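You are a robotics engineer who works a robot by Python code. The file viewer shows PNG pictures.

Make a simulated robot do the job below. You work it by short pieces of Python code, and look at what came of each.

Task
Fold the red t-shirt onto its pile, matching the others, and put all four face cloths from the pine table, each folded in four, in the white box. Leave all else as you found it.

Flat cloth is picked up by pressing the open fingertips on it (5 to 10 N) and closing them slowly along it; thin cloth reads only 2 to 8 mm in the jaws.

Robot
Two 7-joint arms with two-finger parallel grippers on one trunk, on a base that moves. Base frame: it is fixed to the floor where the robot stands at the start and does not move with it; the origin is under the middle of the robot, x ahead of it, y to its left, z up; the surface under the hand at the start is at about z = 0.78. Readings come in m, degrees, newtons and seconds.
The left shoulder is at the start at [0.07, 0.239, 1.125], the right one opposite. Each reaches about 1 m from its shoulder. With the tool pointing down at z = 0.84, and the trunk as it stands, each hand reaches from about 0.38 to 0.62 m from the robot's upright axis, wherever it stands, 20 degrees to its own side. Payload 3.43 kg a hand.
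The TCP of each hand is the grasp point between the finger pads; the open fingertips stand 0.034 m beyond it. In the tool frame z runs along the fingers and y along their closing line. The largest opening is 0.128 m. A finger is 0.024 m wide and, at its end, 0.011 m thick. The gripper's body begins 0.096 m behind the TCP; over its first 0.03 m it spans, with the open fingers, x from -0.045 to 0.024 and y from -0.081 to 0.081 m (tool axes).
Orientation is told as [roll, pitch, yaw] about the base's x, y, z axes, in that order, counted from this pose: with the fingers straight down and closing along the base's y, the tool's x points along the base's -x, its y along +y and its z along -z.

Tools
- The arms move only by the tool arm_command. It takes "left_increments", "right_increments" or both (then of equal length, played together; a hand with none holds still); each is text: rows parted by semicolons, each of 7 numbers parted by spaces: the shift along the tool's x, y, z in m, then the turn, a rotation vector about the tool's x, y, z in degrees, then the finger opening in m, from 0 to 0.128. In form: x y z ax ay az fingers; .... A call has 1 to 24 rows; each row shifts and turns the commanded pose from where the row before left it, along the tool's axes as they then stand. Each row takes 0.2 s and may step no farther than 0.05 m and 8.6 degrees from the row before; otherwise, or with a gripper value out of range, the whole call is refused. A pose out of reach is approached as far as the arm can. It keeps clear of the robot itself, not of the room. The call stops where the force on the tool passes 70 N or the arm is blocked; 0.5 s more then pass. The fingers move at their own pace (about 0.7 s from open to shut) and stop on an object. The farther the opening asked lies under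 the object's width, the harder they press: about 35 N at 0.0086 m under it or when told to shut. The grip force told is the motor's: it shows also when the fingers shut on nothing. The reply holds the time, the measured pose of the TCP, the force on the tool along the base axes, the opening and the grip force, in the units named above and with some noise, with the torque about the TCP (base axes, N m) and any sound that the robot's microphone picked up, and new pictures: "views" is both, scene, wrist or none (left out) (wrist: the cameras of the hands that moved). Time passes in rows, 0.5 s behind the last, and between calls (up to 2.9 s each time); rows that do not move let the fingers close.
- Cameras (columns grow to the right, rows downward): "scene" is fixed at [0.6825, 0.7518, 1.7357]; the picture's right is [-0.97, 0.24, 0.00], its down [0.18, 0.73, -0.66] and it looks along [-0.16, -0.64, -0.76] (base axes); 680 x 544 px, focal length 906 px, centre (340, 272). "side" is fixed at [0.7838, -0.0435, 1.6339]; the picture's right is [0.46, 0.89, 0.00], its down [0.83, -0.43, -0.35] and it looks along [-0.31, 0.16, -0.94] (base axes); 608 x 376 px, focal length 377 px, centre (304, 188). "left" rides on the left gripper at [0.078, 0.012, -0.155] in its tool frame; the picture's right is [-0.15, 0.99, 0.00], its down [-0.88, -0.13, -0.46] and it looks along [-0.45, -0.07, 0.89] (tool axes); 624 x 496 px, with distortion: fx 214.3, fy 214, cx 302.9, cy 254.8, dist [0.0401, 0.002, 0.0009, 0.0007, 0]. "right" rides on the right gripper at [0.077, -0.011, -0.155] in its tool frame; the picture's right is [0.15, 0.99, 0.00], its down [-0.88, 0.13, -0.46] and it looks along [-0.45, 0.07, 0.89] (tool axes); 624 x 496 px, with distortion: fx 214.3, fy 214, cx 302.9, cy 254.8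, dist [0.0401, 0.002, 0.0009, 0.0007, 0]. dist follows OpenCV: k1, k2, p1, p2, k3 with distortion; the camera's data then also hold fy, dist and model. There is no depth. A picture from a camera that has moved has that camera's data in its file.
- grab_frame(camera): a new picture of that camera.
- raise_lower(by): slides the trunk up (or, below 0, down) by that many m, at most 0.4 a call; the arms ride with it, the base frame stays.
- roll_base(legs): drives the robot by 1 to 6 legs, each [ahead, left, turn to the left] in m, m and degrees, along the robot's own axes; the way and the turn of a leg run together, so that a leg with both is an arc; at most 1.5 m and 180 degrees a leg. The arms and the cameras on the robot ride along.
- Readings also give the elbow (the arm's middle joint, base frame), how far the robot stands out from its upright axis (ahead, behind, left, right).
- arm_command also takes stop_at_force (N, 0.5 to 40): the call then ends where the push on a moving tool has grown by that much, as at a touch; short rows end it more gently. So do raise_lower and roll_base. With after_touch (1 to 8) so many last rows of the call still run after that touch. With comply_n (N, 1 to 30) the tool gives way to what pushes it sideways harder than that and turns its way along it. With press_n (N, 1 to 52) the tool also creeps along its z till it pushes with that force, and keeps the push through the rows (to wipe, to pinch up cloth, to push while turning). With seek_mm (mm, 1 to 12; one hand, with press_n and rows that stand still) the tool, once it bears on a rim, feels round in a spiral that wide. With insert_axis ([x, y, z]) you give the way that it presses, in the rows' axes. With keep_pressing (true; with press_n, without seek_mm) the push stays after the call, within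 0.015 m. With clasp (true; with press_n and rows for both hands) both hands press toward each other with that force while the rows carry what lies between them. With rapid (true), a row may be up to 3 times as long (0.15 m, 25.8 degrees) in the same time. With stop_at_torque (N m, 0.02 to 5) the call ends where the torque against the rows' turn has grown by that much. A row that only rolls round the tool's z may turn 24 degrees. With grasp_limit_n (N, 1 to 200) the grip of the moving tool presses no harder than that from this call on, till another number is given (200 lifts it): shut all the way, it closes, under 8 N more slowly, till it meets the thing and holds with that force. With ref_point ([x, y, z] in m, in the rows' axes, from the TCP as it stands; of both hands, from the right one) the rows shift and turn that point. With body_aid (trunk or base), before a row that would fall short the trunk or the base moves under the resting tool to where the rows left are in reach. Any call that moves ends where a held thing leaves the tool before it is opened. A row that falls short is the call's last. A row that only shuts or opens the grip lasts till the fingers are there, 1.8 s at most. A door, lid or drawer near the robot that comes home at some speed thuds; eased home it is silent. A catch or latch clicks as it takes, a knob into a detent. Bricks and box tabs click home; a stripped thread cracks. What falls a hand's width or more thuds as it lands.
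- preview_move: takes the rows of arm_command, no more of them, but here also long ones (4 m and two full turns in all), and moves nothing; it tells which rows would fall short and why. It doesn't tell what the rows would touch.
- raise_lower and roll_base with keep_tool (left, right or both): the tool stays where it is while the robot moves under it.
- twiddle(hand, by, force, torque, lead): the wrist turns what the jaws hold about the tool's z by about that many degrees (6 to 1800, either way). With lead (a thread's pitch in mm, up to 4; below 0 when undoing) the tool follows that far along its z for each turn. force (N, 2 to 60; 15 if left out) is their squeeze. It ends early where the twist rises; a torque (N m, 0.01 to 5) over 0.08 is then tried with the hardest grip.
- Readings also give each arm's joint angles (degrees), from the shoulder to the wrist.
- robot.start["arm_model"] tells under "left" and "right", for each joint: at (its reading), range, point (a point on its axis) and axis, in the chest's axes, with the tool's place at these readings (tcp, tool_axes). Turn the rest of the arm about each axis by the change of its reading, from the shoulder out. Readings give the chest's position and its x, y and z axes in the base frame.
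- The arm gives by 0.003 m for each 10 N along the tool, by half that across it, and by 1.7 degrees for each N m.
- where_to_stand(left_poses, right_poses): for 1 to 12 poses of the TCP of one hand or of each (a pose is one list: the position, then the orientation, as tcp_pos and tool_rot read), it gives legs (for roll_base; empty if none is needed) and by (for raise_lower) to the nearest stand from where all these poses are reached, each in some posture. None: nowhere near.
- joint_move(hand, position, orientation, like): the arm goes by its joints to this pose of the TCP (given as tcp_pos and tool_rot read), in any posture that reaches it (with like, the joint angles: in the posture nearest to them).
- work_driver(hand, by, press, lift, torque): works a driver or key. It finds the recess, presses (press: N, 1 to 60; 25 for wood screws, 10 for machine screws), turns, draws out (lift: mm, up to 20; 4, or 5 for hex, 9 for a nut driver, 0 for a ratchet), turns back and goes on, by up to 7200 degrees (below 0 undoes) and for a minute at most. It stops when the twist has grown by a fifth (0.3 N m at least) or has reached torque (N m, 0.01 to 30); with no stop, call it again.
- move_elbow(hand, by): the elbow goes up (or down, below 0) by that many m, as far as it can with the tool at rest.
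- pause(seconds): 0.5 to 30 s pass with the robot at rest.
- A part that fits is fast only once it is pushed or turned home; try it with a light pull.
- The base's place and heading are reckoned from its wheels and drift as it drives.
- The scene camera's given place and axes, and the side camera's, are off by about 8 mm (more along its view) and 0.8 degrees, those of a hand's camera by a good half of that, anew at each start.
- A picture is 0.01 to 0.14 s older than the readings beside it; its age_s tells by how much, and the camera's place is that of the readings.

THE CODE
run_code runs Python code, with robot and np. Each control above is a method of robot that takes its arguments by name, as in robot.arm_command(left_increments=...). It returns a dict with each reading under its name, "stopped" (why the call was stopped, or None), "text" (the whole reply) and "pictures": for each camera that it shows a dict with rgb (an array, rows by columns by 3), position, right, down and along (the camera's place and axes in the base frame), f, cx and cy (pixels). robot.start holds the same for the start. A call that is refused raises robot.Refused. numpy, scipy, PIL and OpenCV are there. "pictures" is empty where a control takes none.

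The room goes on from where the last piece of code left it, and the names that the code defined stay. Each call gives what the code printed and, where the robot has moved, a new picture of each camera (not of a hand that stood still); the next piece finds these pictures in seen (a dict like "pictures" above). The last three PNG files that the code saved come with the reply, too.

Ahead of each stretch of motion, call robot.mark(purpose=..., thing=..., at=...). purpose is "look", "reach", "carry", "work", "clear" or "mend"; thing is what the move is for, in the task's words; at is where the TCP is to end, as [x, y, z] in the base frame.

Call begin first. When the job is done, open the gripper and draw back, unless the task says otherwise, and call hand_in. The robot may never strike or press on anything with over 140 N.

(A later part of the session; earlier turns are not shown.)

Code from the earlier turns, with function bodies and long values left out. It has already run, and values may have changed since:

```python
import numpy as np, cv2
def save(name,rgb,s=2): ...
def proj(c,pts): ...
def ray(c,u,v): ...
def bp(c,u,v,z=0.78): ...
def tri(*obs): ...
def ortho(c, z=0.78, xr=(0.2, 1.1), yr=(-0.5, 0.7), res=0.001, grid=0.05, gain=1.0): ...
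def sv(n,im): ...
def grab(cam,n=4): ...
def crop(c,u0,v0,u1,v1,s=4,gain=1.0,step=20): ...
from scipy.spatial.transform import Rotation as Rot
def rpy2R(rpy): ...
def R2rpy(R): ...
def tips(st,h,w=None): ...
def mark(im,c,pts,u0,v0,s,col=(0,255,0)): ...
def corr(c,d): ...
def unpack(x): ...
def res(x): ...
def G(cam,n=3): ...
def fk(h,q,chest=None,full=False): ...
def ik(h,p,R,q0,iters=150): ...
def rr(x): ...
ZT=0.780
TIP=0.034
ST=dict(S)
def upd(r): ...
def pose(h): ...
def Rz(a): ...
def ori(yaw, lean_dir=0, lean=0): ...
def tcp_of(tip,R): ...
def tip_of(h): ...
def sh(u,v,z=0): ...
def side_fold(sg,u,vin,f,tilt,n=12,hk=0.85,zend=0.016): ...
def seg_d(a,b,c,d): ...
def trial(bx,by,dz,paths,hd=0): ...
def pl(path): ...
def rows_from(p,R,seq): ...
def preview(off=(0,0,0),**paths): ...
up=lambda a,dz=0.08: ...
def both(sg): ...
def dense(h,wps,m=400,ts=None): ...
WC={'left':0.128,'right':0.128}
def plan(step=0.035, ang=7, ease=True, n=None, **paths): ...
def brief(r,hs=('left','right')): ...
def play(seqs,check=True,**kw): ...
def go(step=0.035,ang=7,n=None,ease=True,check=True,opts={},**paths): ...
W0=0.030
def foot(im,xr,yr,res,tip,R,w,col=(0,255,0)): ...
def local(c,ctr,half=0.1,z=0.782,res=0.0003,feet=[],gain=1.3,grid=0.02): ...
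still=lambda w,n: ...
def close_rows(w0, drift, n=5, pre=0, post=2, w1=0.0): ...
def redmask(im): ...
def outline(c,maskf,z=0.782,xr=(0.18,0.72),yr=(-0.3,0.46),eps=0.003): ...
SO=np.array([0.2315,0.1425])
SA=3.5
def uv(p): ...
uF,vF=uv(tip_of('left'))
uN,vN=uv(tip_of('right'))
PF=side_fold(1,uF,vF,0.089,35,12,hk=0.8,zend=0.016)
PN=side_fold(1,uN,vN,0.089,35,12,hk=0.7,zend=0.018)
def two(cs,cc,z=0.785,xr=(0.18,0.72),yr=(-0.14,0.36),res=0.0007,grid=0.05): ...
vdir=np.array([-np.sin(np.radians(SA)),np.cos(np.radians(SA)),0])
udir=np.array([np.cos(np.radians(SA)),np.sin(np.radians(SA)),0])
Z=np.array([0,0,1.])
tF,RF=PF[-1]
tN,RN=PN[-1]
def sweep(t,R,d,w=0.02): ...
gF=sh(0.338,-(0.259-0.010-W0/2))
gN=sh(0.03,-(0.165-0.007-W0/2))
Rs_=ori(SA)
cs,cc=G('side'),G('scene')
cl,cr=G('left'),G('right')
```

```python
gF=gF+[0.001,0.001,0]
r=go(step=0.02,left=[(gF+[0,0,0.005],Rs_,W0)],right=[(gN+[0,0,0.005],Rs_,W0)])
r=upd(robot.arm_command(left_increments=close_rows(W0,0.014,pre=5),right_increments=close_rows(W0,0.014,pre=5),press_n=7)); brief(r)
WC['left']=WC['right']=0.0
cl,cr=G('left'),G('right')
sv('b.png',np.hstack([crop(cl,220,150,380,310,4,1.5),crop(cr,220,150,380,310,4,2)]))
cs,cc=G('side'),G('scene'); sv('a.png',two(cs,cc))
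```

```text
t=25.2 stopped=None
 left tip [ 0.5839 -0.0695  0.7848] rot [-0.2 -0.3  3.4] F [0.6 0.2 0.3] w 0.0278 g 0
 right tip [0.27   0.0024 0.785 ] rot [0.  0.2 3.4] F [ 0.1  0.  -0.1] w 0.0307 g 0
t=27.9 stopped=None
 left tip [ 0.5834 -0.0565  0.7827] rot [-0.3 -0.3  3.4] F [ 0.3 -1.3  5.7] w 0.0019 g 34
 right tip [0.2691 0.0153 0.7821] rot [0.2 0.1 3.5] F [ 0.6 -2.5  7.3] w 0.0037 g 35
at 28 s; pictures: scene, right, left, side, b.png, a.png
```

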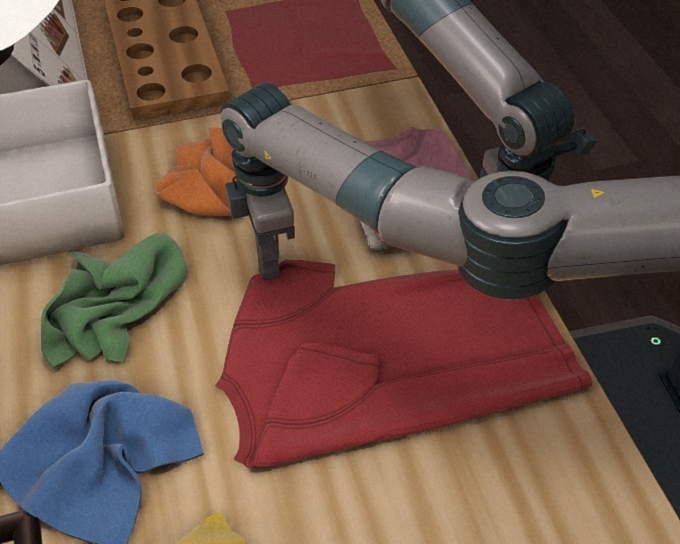

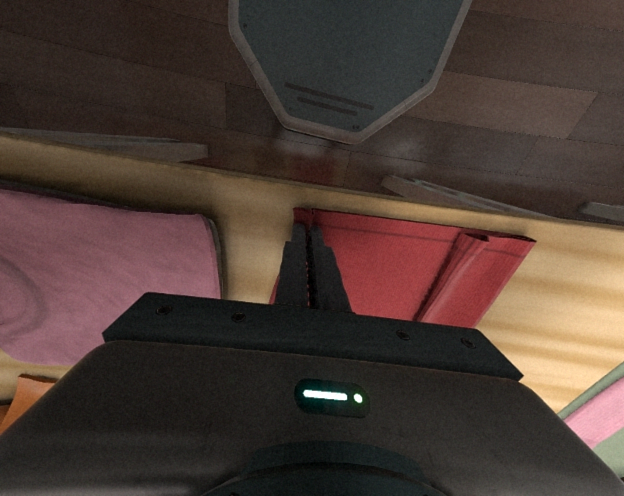

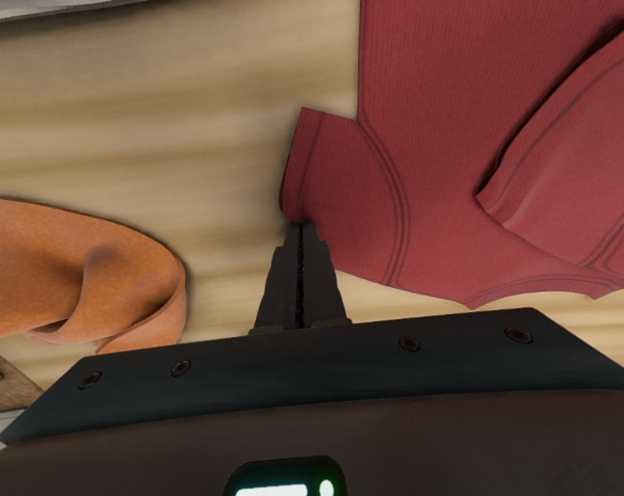

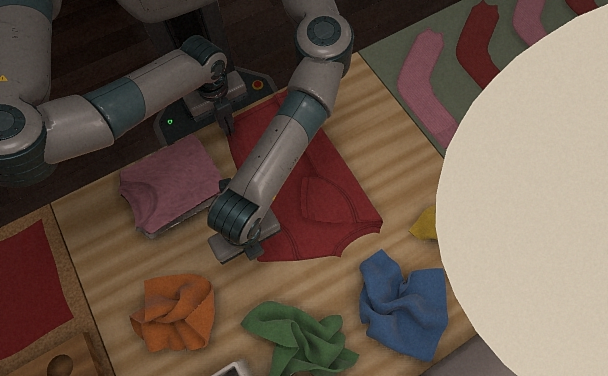

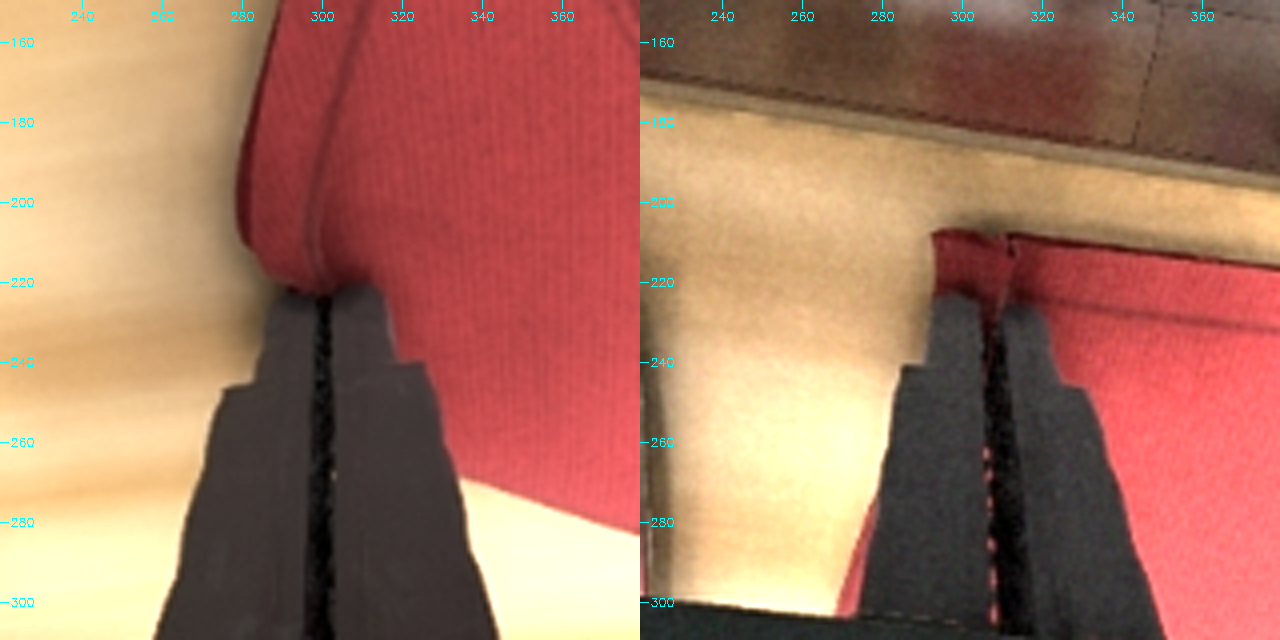

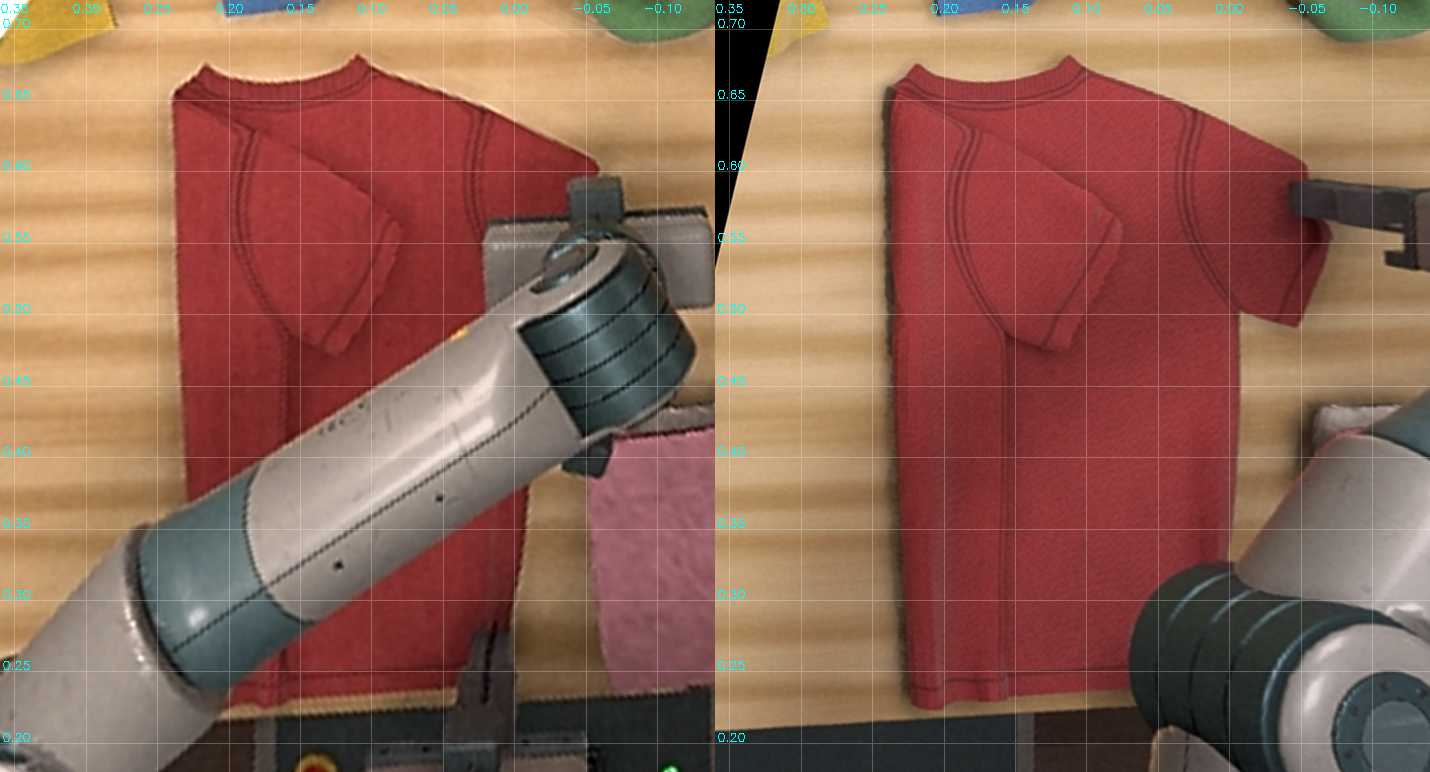

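```python
SO=np.array([0.231,0.1385]); SA=3.3
uF,vF=uv(tip_of('left')); uN,vN=uv(tip_of('right')); print(uF,vF,uN,vN)
PF=side_fold(-1,uF,-vF,0.102,35,12,hk=0.8,zend=0.022); PN=side_fold(-1,uN,-vN,0.090,35,12,hk=0.7,zend=0.018)
robot.mark(purpose='work',thing='fold the right side of the red t-shirt in',at=list(tcp_of(*PF[-1])))
r=go(step=0.024,ang=5,left=PF[1:],right=PN[1:])
cs,cc=G('side'),G('scene'); sv('a.png',two(cs,cc))
```

```text
0.34058084612676365 -0.21492874796676484 0.03097925815114357 -0.1251760175313575
t=32.5 stopped=None
 left tip [0.5692 0.171  0.8002] rot [-34.9   0.    3.5] F [ 0.3 -0.3  0. ] w 0.0018 g 35
 right tip [0.2651 0.0869 0.7978] rot [-35.   -0.3   3.3] F [-1.2 -3.2 -0.1] w 0.0036 g 34
at 33 s; pictures: scene, right, left, side, a.png
```

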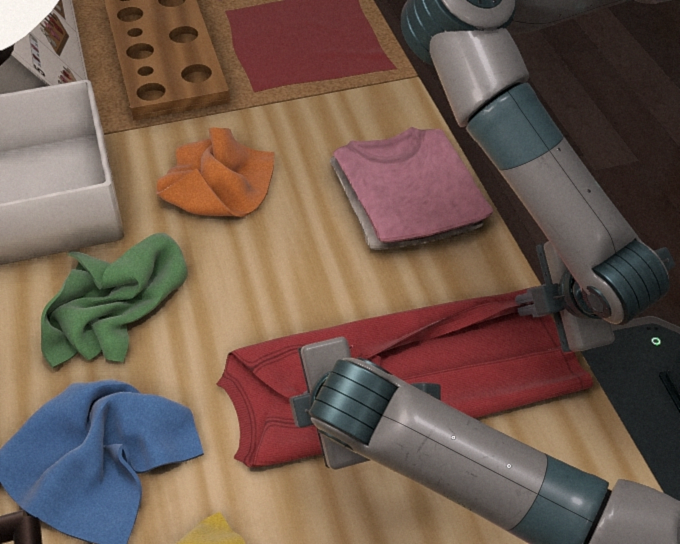

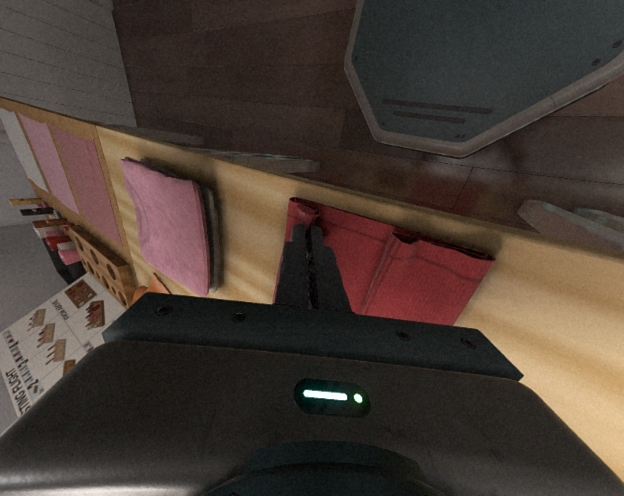

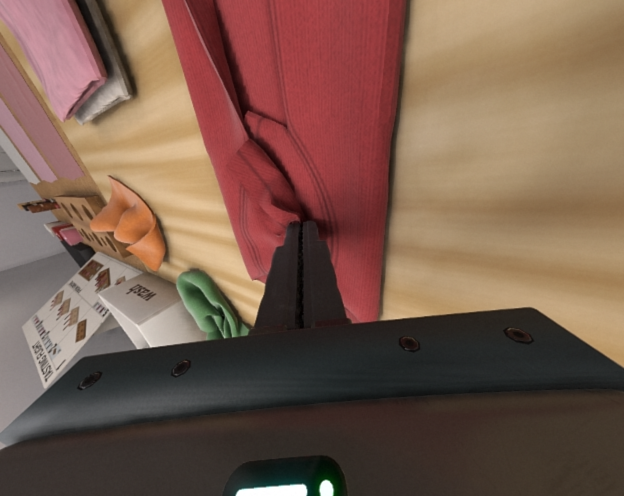

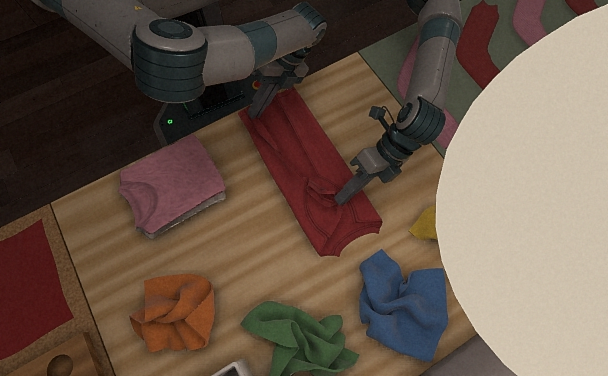

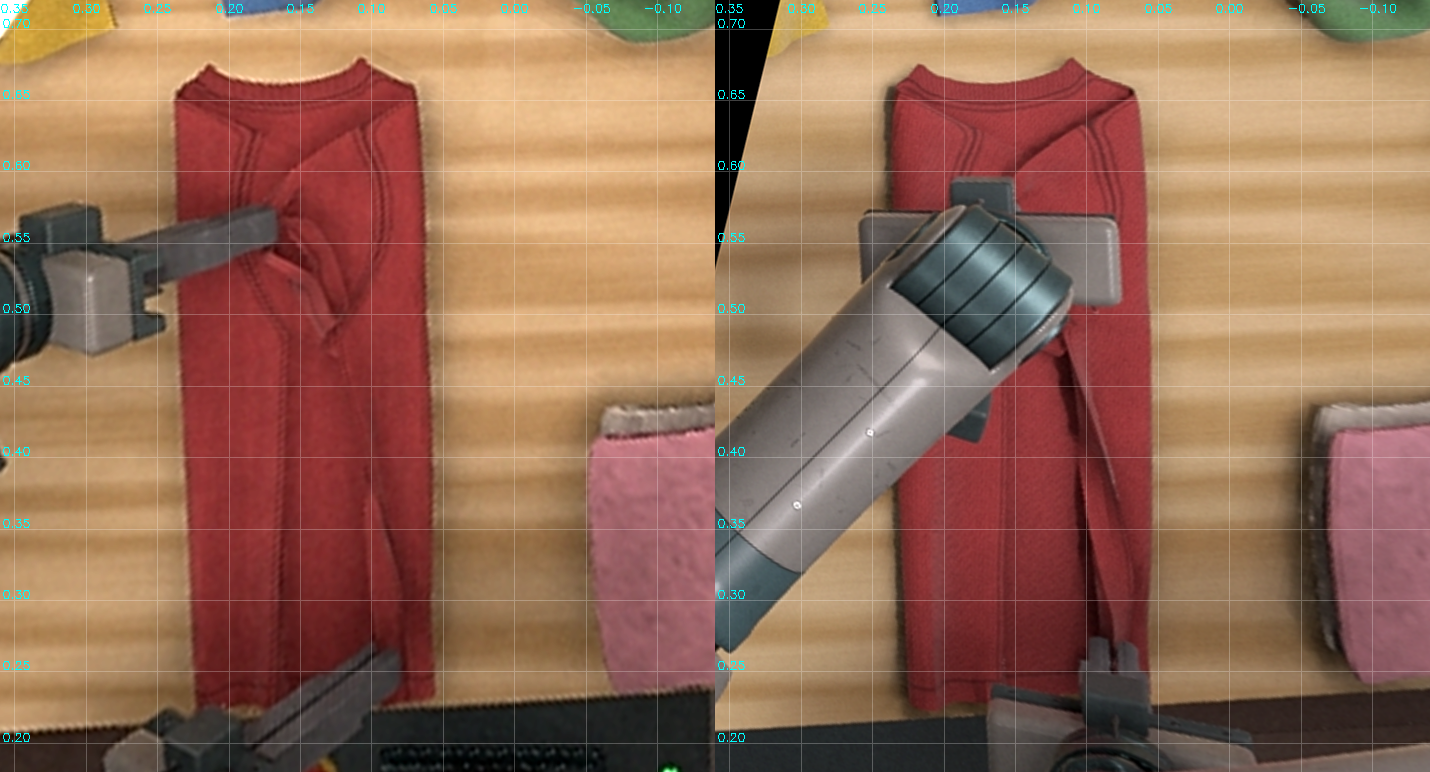

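```python
def half_fold(h,v,u0=0.402,u1=0.04,tilt=20,n=8,H=0.14,out=0,zend=0.028):
    sg=1 if h=='left' else -1; o=[]
    for t in np.linspace(0,1,n+1):
        a=np.pi*t; u=(u0+u1)/2+(u0-u1)/2*np.cos(a); z=0.004+H*np.sin(a)+zend*min(1,2*t)
        R=ori(SA-sg*90,SA+sg*90,out)
        R=Rot.from_rotvec(-vdir*np.radians(tilt*np.clip((t-0.2)/0.8,0,1))).as_matrix()@R
        o.append((sh(u,v,z),R))
    return o
def hf(h,v,**k):
    o=half_fold(h,v,**k); return [(sh(0.42,v,0.06),o[0][1]),(sh(0.42,v,0.003),o[0][1])]+o+[(o[-1][0]-0.045*udir+0.01*Z,o[-1][1])]
mid={'left':(sh(0.37,0.13,0.1),ori(SA-45)),'right':(sh(0.25,-0.08,0.1),ori(SA+45))}
# previews are relative to the present base: off = base shift
for off in [(0,0,0),(0.03,0.05,0),(0,0.1,0),(0,0.1,0.1),(0.02,0.1,0.15)]:
  for out in(0,4):
    print(off,out,preview(off,left=[mid['left']]+hf('left',0.06,out=out),right=[mid['right']]+hf('right',-0.066,out=out)))
```

```text
(0, 0, 0) 0 left hand would fall short: row 11, 12, 13 (row 11: joint 4 at its end (1 is at the shoulder); short by 0.052 m and 3.0 degrees; the last pose is in reach with the trunk moved by 0.2 m; with body_aid the robot looks for a place from which the rows are in reach)
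right hand would fall short: row 2, 3, 4, 5, 6, 7, 8, 9 (row 2: joint 7 at its end (1 is at the shoulder); short by 0.125 m and 32.0 degrees; another posture of the arm reaches the last pose; with body_aid the robot looks for a place from which the rows are in reach)
(0, 0, 0) 4 left hand would fall short: row 11, 12, 13 (row 11: joint 4 at its end (1 is at the shoulder); short by 0.059 m and 4.0 degrees; the last pose is in reach with the trunk moved by 0.2 m; with body_aid the robot looks for a place from which the rows are in reach)
right hand would fall short: row 2, 3, 4, 5, 6, 7, 8, 9, 13 (row 2: joint 7 at its end (1 is at the shoulder); short by 0.124 m and 32.0 degrees; the last pose is in reach with the trunk moved by 0.05 m; with body_aid the robot looks for a place from which the rows are in reach)
(0.03, 0.05, 0) 0 left hand would fall short: row 11, 12, 13 (row 11: joint 4 at its end (1 is at the shoulder); short by 0.061 m and 4.0 degrees; the last pose is in reach with the trunk moved by 0.2 m; with body_aid the robot looks for a place from which the rows are in reach)
right hand would fall short: row 2, 3, 4, 5, 6, 7, 8, 9, 12, 13 (row 2: joint 7 at its end (1 is at the shoulder); short by 0.116 m and 29.0 degrees; the last pose is in reach with the trunk moved by 0.15 m; with body_aid the robot looks for a place from which the rows are in reach)
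(0.03, 0.05, 0) 4 left hand would fall short: row 10, 11, 12, 13 (row 10: joint 4 at its end (1 is at the shoulder); short by 0.009 m and 1.0 degrees; the last pose is in reach with the trunk moved by 0.2 m; with body_aid the robot looks for a place from which the rows are in reach)
right hand would fall short: row 2, 3, 4, 5, 6, 7, 8, 9, 11, 12, 13 (row 2: joint 7 at its end (1 is at the shoulder); short by 0.115 m and 30.0 degrees; the last pose is in reach with the trunk moved by 0.15 m; with body_aid the robot looks for a place from which the rows are in reach)
(0, 0.1, 0) 0 left hand would fall short: row 12, 13 (row 12: joint 4 at its end (1 is at the shoulder); short by 0.038 m and 3.0 degrees; the last pose is in reach with the trunk moved by 0.2 m; with body_aid the robot looks for a place from which the rows are in reach)
right hand would fall short: row 2, 3, 4, 5, 6, 7, 8, 9, 11, 12, 13 (row 2: joint 7 at its end (1 is at the shoulder); short by 0.133 m and 34.0 degrees; the last pose is in reach with the trunk moved by 0.15 m; with body_aid the robot looks for a place from which the rows are in reach)
(0, 0.1, 0) 4 left hand would fall short: row 11, 12, 13 (row 11: joint 4 at its end (1 is at the shoulder); short by 0.01 m and 1.0 degrees; the last pose is in reach with the trunk moved by 0.15 m; with body_aid the robot looks for a place from which the rows are in reach)
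right hand would fall short: row 2, 3, 4, 5, 6, 7, 8, 9, 11, 12, 13 (row 2: joint 7 at its end (1 is at the shoulder); short by 0.133 m and 34.0 degrees; the last pose is in reach with the trunk moved by 0.2 m; with body_aid the robot looks for a place from which the rows are in reach)
(0, 0.1, 0.1) 0 left hand would fall short: row 13 (row 13: joint 4 at its end (1 is at the shoulder); short by 0.012 m and 0.0 degrees; the last pose is in reach with the trunk moved by 0.1 m; with body_aid the robot looks for a place from which the rows are in reach)
right hand would fall short: row 2, 3, 4, 5, 6, 7, 8, 9, 13 (row 2: joint 7 at its end (1 is at the shoulder); short by 0.133 m and 34.0 degrees; the last pose is in reach with the trunk moved by 0.05 m; with body_aid the robot looks for a place from which the rows are in reach)
(0, 0.1, 0.1) 4 left hand would fall short: row 13 (row 13: joint 4 at its end (1 is at the shoulder); short by 0.028 m and 0.0 degrees; the last pose is in reach with the trunk moved by 0.05 m; with body_aid the robot looks for a place from which the rows are in reach)
right hand would fall short: row 2, 3, 4, 5, 6, 7, 8, 9, 13 (row 2: joint 7 at its end (1 is at the shoulder); short by 0.134 m and 34.0 degrees; the last pose is in reach with the trunk moved by 0.1 m; with body_aid the robot looks for a place from which the rows are in reach)
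(0.02, 0.1, 0.15) 0 right hand would fall short: row 2, 3, 4, 5, 6, 7, 8, 13 (row 2: joint 7 at its end (1 is at the shoulder); short by 0.126 m and 32.0 degrees; the last pose is in reach with the trunk moved by 0.05 m; with body_aid the robot looks for a place from which the rows are in reach)
(0.02, 0.1, 0.15) 4 right hand would fall short: row 2, 3, 4, 5, 6, 7, 8, 9, 13 (row 2: joint 7 at its end (1 is at the shoulder); short by 0.127 m and 33.0 degrees; the last pose is in reach with the trunk moved by 0.05 m; with body_aid the robot looks for a place from which the rows are in reach)
at 33 s; pictures: scene, side
```

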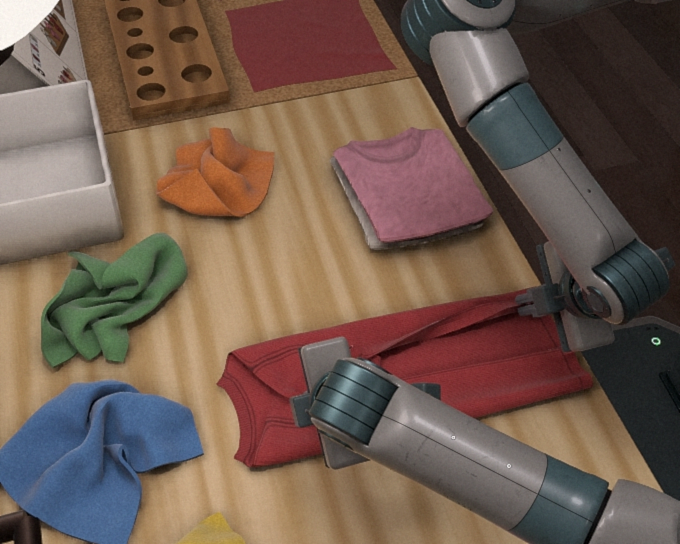

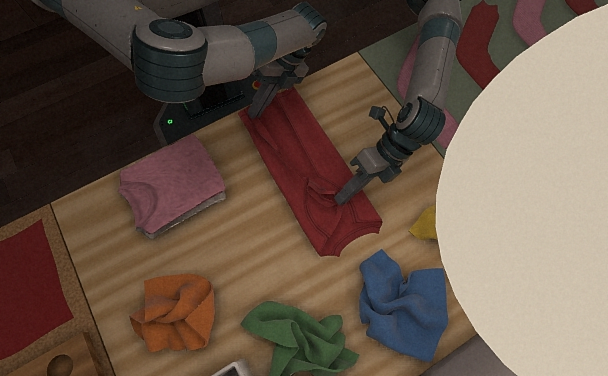

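```python
mid={'left':[(sh(0.37,0.15,0.1),ori(SA-20)),(sh(0.39,0.15,0.1),ori(SA-50)),(sh(0.41,0.13,0.1),ori(SA-80))],'right':[(sh(0.12,-0.08,0.1),ori(SA-80)),(sh(0.25,-0.14,0.1),ori(SA-160)),(sh(0.38,-0.14,0.1),ori(SA-240))]}
for off in [(0,0.08,0.12),(-0.02,0.08,0.1),(0,0.08,0.17),(-0.01,0.1,0.2)]:
  for out in(0,4):
    print(off,out,preview(off,left=mid['left']+hf('left',0.06,out=out,tilt=15),right=mid['right']+hf('right',-0.066,out=out,tilt=15)))
```

```text
(0, 0.08, 0.12) 0 right hand would fall short: row 11, 12, 13, 14, 15 (row 11: joint 3, 7 at its end (1 is at the shoulder); short by 0.025 m and 1.0 degrees; another posture of the arm reaches the last pose; with body_aid the robot looks for a place from which the rows are in reach)
(0, 0.08, 0.12) 4 left hand would fall short: row 15 (row 15: joint 4 at its end (1 is at the shoulder); short by 0.015 m and 0.0 degrees; the last pose is in reach with the trunk moved by 0.05 m; with body_aid the robot looks for a place from which the rows are in reach)
right hand would fall short: row 12, 13, 14, 15 (row 12: joint 6, 7 at its end (1 is at the shoulder); short by 0.055 m and 2.0 degrees; the last pose is in reach with the trunk moved by 0.05 m; with body_aid the robot looks for a place from which the rows are in reach)
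(-0.02, 0.08, 0.1) 0 right hand would fall short: row 12, 13, 14, 15 (row 12: joint 3, 7 at its end (1 is at the shoulder); short by 0.067 m and 3.0 degrees; another posture of the arm reaches the last pose; with body_aid the robot looks for a place from which the rows are in reach)
(-0.02, 0.08, 0.1) 4 left hand would fall short: row 15 (row 15: joint 4 at its end (1 is at the shoulder); short by 0.01 m and 0.0 degrees; the last pose is in reach with the trunk moved by 0.05 m; with body_aid the robot looks for a place from which the rows are in reach)
right hand would fall short: row 12, 13, 14, 15 (row 12: joint 6, 7 at its end (1 is at the shoulder); short by 0.041 m and 1.0 degrees; another posture of the arm reaches the last pose; with body_aid the robot looks for a place from which the rows are in reach)
(0, 0.08, 0.17) 0 right hand would fall short: row 12, 13, 15 (row 12: joint 6, 7 at its end (1 is at the shoulder); short by 0.035 m and 1.0 degrees; another posture of the arm reaches the last pose; with body_aid the robot looks for a place from which the rows are in reach)
(0, 0.08, 0.17) 4 every row is in reach
(-0.01, 0.1, 0.2) 0 left hand would fall short: row 5 (row 5: the arm is stretched; short by 0.008 m and 0.0 degrees; another posture of the arm reaches the last pose; with body_aid the robot looks for a place from which the rows are in reach)
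right hand would fall short: row 5 (row 5: the arm is stretched; short by 0.038 m and 0.0 degrees; another posture of the arm reaches the last pose; with body_aid the robot looks for a place from which the rows are in reach)
(-0.01, 0.1, 0.2) 4 right hand would fall short: row 5 (row 5: the arm is stretched; short by 0.029 m and 0.0 degrees; another posture of the arm reaches the last pose; with body_aid the robot looks for a place from which the rows are in reach)
at 33 s; pictures: scene, side
```

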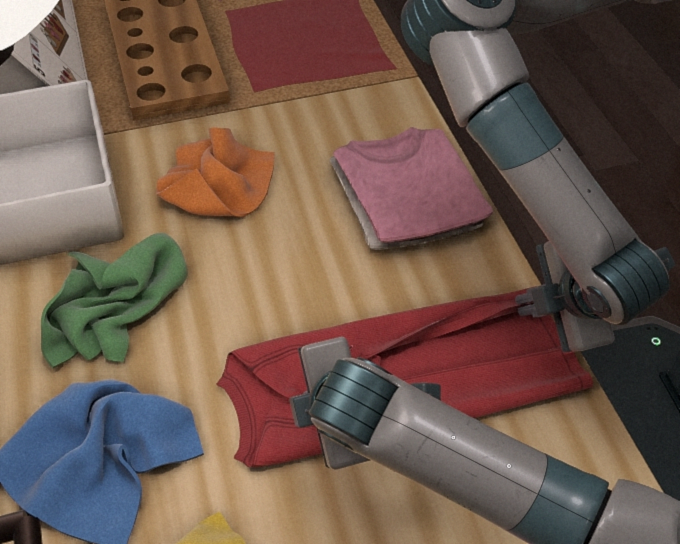

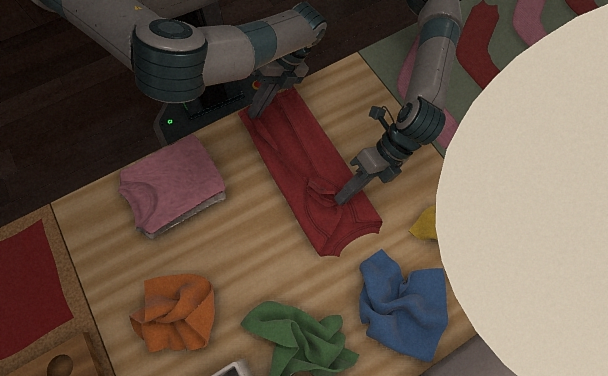

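```python
def preview2(bx,by,hd,cz,**paths):
    # emulate the base at (bx,by,hd) with chest height cz
    x0,y0,h0=ST['robot x, y, heading']; z0=ST['chest position'][2]; Rr=Rz(h0-hd)
    f=lambda p:Rr@(p-np.array([bx,by,cz]))+np.array([x0,y0,z0])
    kw={h+'_increments':rows_from(*pose(h),[(f(tcp_of(a[0],a[1])),Rr@a[1],0.03) for a in ps]) for h,ps in paths.items()}
    return robot.preview_move(**kw)['text']
import re
def short(t): return 'OK' if 'every row' in t else ' | '.join(l.split(' hand')[0][0]+':'+re.sub(r' \(1 is at the shoulder\)','',l.split('short: ')[1].split('; short by')[0])+' '+l.split('short by ')[1][:5] for l in t.split('\n') if 'short: ' in l)
for bx,by,hd,cz in [(-0.117,0.17,0,1.27),(-0.117,0.20,0,1.27),(-0.10,0.2,-10,1.27),(-0.10,0.24,-10,1.27),(-0.09,0.28,-15,1.27),(-0.10,0.28,-15,1.22),(-0.08,0.32,-20,1.27),(-0.08,0.36,-25,1.22),(-0.117,0.13,0,1.29)]:
  for out,tilt in((2,15),(2,25)):
    print((bx,by,hd,cz),out,tilt,short(preview2(bx,by,hd,cz,left=mid['left']+hf('left',0.06,out=out,tilt=tilt),right=mid['right']+hf('right',-0.066,out=out,tilt=tilt))))
```

```text
(-0.117, 0.17, 0, 1.27) 2 15 r:row 12, 13, 15 (row 12: joint 6, 7 at its end 0.012
(-0.117, 0.17, 0, 1.27) 2 25 r:row 12, 13, 15 (row 12: joint 6, 7 at its end 0.023
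(-0.117, 0.2, 0, 1.27) 2 15 r:row 15 (row 15: joint 4, 7 at its end 0.018
(-0.117, 0.2, 0, 1.27) 2 25 r:row 13, 14, 15 (row 13: joint 4, 6, 7 at its end 0.026
(-0.1, 0.2, -10, 1.27) 2 15 r:row 5 (row 5: the arm is stretched 0.009
(-0.1, 0.2, -10, 1.27) 2 25 r:row 5, 15 (row 5: the arm is stretched 0.009
(-0.1, 0.24, -10, 1.27) 2 15 r:row 15 (row 15: joint 4, 7 at its end 0.006
(-0.1, 0.24, -10, 1.27) 2 25 r:row 15 (row 15: joint 4 at its end 0.033
(-0.09, 0.28, -15, 1.27) 2 15 r:row 5 (row 5: the arm is stretched 0.01 
(-0.09, 0.28, -15, 1.27) 2 25 r:row 5, 15 (row 5: the arm is stretched 0.01 
(-0.1, 0.28, -15, 1.22) 2 15 r:row 15 (row 15: joint 4, 7 at its end 0.021
(-0.1, 0.28, -15, 1.22) 2 25 r:row 13, 14, 15 (row 13: joint 4, 7 at its end 0.008
(-0.08, 0.32, -20, 1.27) 2 15 r:row 5 (row 5: the arm is stretched 0.052
(-0.08, 0.32, -20, 1.27) 2 25 r:row 5, 15 (row 5: the arm is stretched 0.052
(-0.08, 0.36, -25, 1.22) 2 15 r:row 4, 5, 6 (row 4: the arm is stretched 0.032
(-0.08, 0.36, -25, 1.22) 2 25 r:row 4, 5, 6, 15 (row 4: the arm is stretched 0.032
(-0.117, 0.13, 0, 1.29) 2 15 r:row 12, 13, 15 (row 12: joint 6, 7 at its end 0.023
(-0.117, 0.13, 0, 1.29) 2 25 r:row 12, 13, 14, 15 (row 12: joint 6, 7 at its end 0.03
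at 33 s; pictures: scene, side
```

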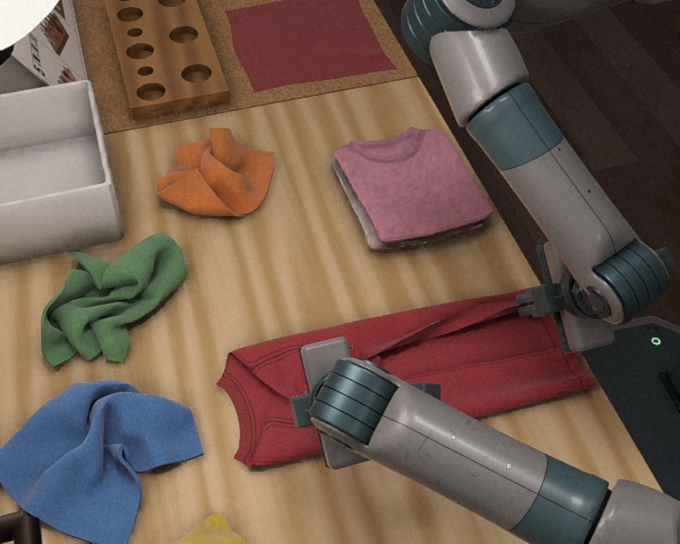

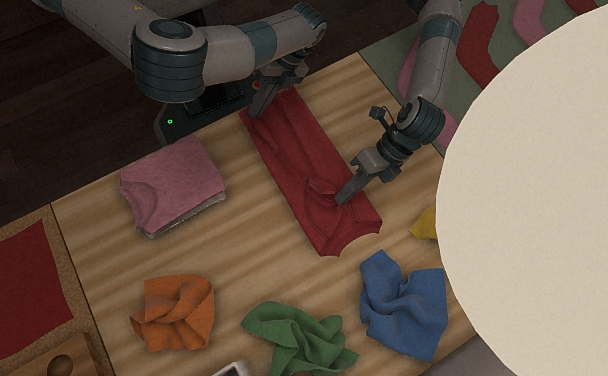

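```python
def prev_multi(segs):
    x0,y0,h0=ST['robot x, y, heading']; z0=ST['chest position'][2]; sq={}
    for (bx,by,hd,cz),paths in segs:
        Rr=Rz(h0-hd)
        for h,ps in paths.items(): sq.setdefault(h,[]).extend([(Rr@(tcp_of(a[0],a[1])-np.array([bx,by,cz]))+np.array([x0,y0,z0]),Rr@a[1],0.03) for a in ps])
    return short(robot.preview_move(**{h+'_increments':rows_from(*pose(h),s) for h,s in sq.items()})['text'])
PC=np.array([0.353,-0.162,0]); PA=95.5
pd=np.array([np.cos(np.radians(PA)),np.sin(np.radians(PA)),0]); pn=np.array([-pd[1],pd[0],0])
def pile_pose(h,s,z,lean):
    sg=1 if h=='left' else -1
    return (PC+pd*s+pn*sg*0.062+Z*z, ori(PA-sg*90,PA,lean))
for by,bx2,cz in [(0.16,-0.26,1.125),(0.2,-0.26,1.125),(0.2,-0.28,1.125),(0.16,-0.28,1.2),(0.2,-0.26,1.2)]:
    L=hf('left',0.06,out=2,tilt=30); Rr_=hf('right',-0.066,out=2,tilt=30)
    s1=((-0.10,by,0,cz),dict(left=mid['left']+L[:2]+L[4:6],right=mid['right']+Rr_[:2]+Rr_[4:6]))
    s2=((bx2,by,0,cz),dict(left=L[7:]+[(sh(0.19,0.062,0.05),ori(SA-90)),(sh(0.19,0.062,0.0),ori(SA-90)),(sh(0.15,0.062,0.27),ori(SA-90))],right=Rr_[7:]+[(sh(0.19,-0.062,0.05),ori(SA+90)),(sh(0.19,-0.062,0),ori(SA+90)),(sh(0.15,-0.062,0.27),ori(SA+90))]))
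    s3=((bx2,-0.1,0,cz),{h:[pile_pose(h,-0.06,1.05,0),pile_pose(h,0,0.95,10),pile_pose(h,0.09,0.84,30)] for h in('left','right')})
    print(by,bx2,cz,prev_multi([s1,s2,s3]))
```

```text
0.16 -0.26 1.125 r:row 12 (row 12: joint 6, 7 at its end 0.013
0.2 -0.26 1.125 OK
0.2 -0.28 1.125 OK
0.16 -0.28 1.2 OK
0.2 -0.26 1.2 OK
at 33 s; pictures: scene, side
```

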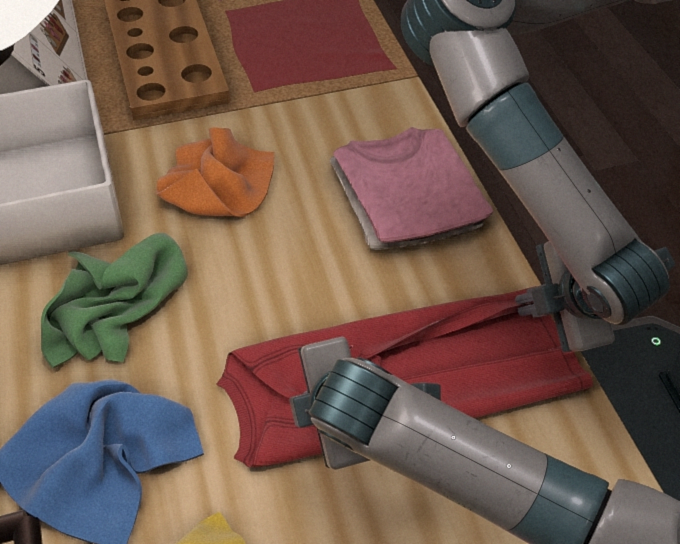

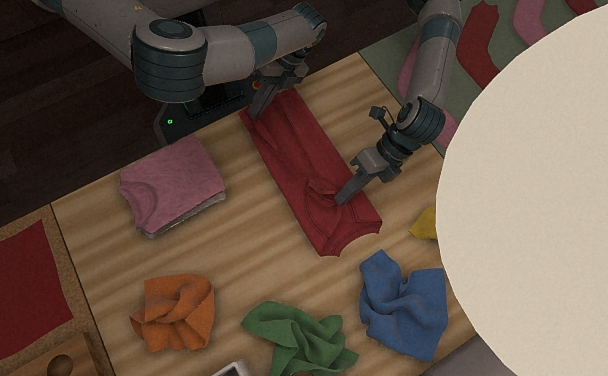

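```python
vdir=np.array([-np.sin(np.radians(SA)),np.cos(np.radians(SA)),0]); udir=np.array([np.cos(np.radians(SA)),np.sin(np.radians(SA)),0])
tF,RF=PF[-1]; tN,RN=PN[-1]
def sweep2(t,R,d,S_,w=0.02): return [(tcp_of(t+d*a+Z*b,R),R,w) for a,b in S_]
SF=[(0,0),(0.003,0),(0.012,0),(0.025,0.001),(0.04,0.004),(0.054,0.014),(0.064,0.036),(0.068,0.062),(0.07,0.075)]
SN=[(0,0),(0.003,0),(0.012,0),(0.025,0.001),(0.037,0.005),(0.047,0.015),(0.054,0.036),(0.057,0.062),(0.058,0.075)]
robot.mark(purpose='clear',thing='right side of the red t-shirt',at=list(tcp_of(tF+0.07*vdir+0.075*Z,RF)))
r=play({'left':sweep2(tF,RF,vdir,SF),'right':sweep2(tN,RN,vdir,SN)})
cs,cc=G('side'),G('scene'); sv('a.png',two(cs,cc))
sv('b.png',np.hstack([local(cs,(0.61,0.155),0.11,z=0.787,gain=1.7),local(cc,(0.61,0.155),0.11,z=0.787)]))
```

```text
t=35.3 stopped=None
 left tip [0.5666 0.2386 0.8787] rot [-35.    0.    3.5] F [ 0.3 -0.3  0.1] w 0.0198 g 0
 right tip [0.2619 0.143  0.8748] rot [-34.9   0.2   3.3] F [-1.1 -3.3 -0.4] w 0.0196 g 0
at 35 s; pictures: scene, right, left, side, a.png, b.png
```

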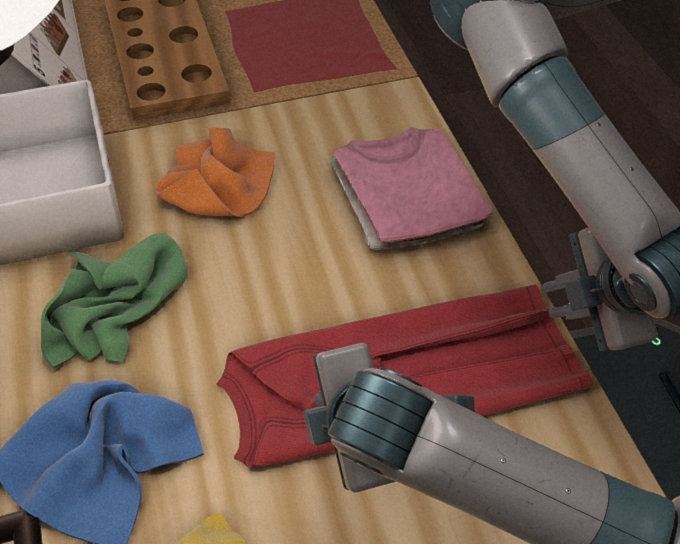

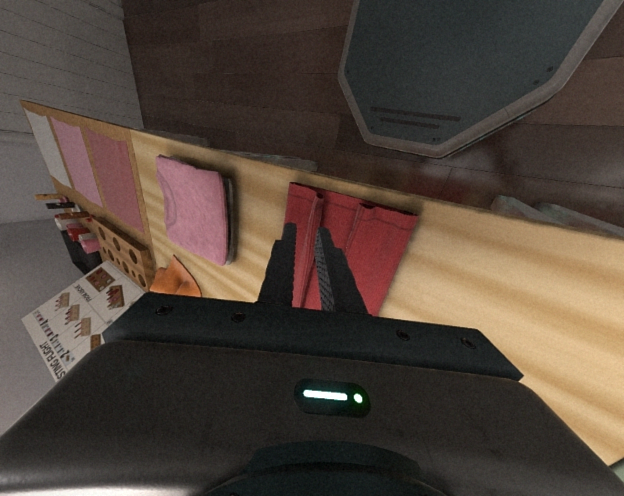

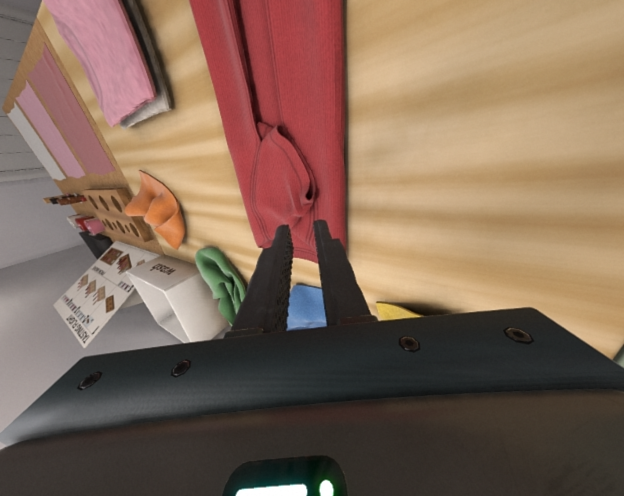

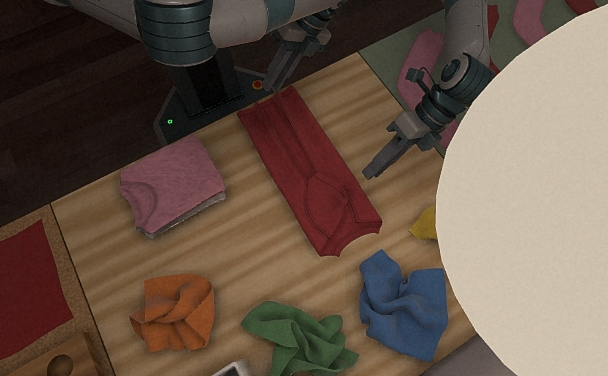

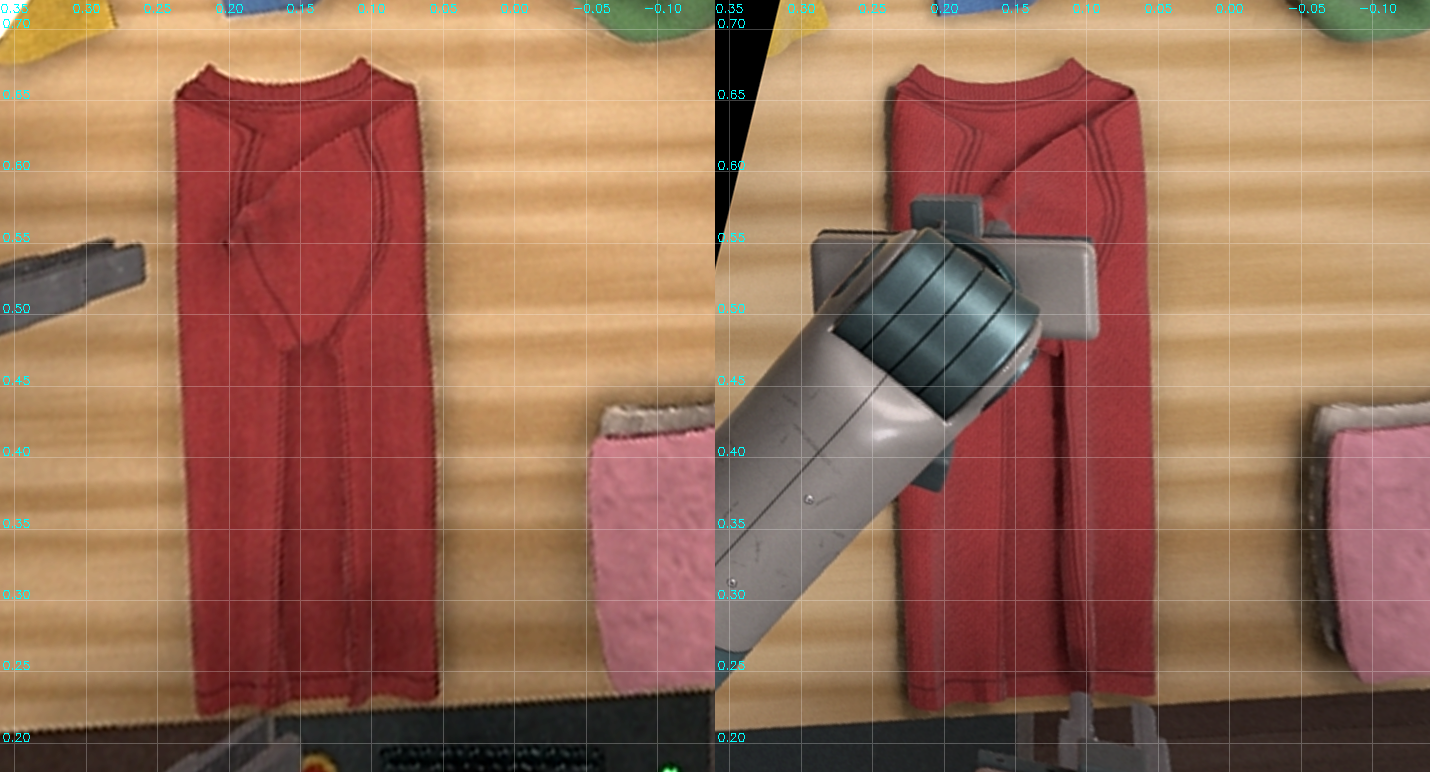

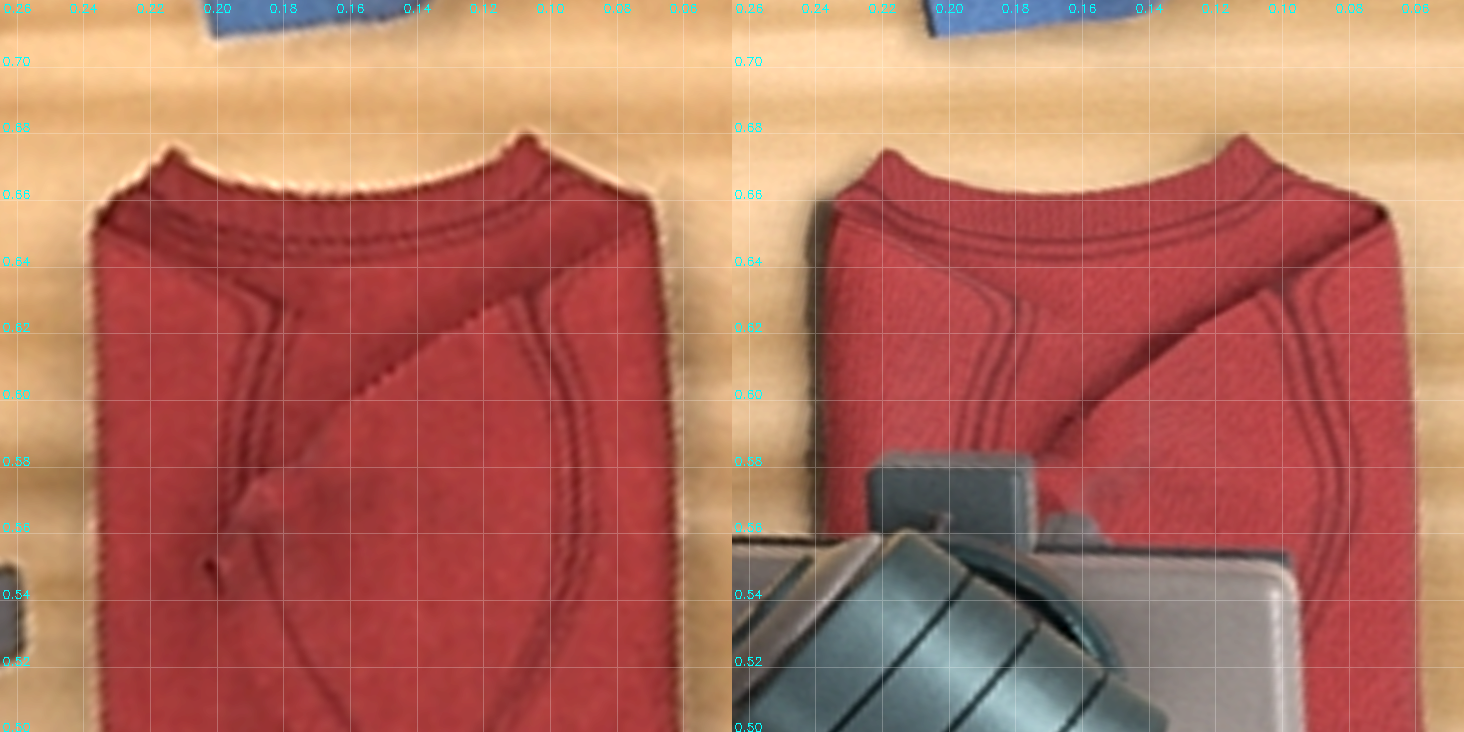

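```python
SO=np.array([0.228,0.1375]); SA=2.0
vdir=np.array([-np.sin(np.radians(SA)),np.cos(np.radians(SA)),0]); udir=np.array([np.cos(np.radians(SA)),np.sin(np.radians(SA)),0])
def rotv(ax,deg): return Rot.from_rotvec(np.asarray(ax)*np.radians(deg)).as_matrix()
W1=0.034
gL=np.array([0.643,0.216,ZT+0.003]); gR=np.array([0.641,0.090,ZT+0.003])
RL=rotv(vdir,3)@ori(SA-90,SA+90,1.5); RR=rotv(vdir,3)@ori(SA+90,SA-90,1.5)
def base_to(x,y,hd=0):
    x0,y0,h0=ST['robot x, y, heading']; d=Rz(-h0)@np.array([x-x0,y-y0,0])
    r=upd(robot.roll_base(legs=[[float(d[0]),float(d[1]),float(hd-h0)]])); print('base',ST['robot x, y, heading'],r['stopped']); return r
robot.mark(purpose='reach',thing='shoulders of the red t-shirt',at=list(gL+TIP*Z))
r=base_to(-0.09,0.20)
tl,tr=tip_of('left'),tip_of('right'); print(tl,tr)
Lw=[(np.array([0.60,0.37,0.875]),ori(-15,90,22),W1),(np.array([0.615,0.33,0.87]),ori(-40,90,12),W1),(np.array([0.63,0.28,0.86]),ori(-65,90,5),W1),(gL+0.045*Z,RL,W1)]
Rw=[(np.array([0.38,0.17,0.885]),ori(-60,90,20),W1),(np.array([0.48,0.06,0.88]),ori(-135,90,8),W1),(np.array([0.58,0.04,0.865]),ori(-210),W1),(gR+0.045*Z,RR,W1)]
sq=plan(step=0.04,ang=17,left=Lw,right=Rw); print(len(sq['left']))
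print(robot.preview_move(**{h+'_increments':rows_from(*pose(h),s) for h,s in sq.items()})['text'])
```

```text
base [-0.0886, 0.1964, -0.0] None
[0.5938 0.3847 0.8789] [0.2887 0.2896 0.8749]
18
every row is in reach
at 37 s; pictures: scene, right, left, side
```

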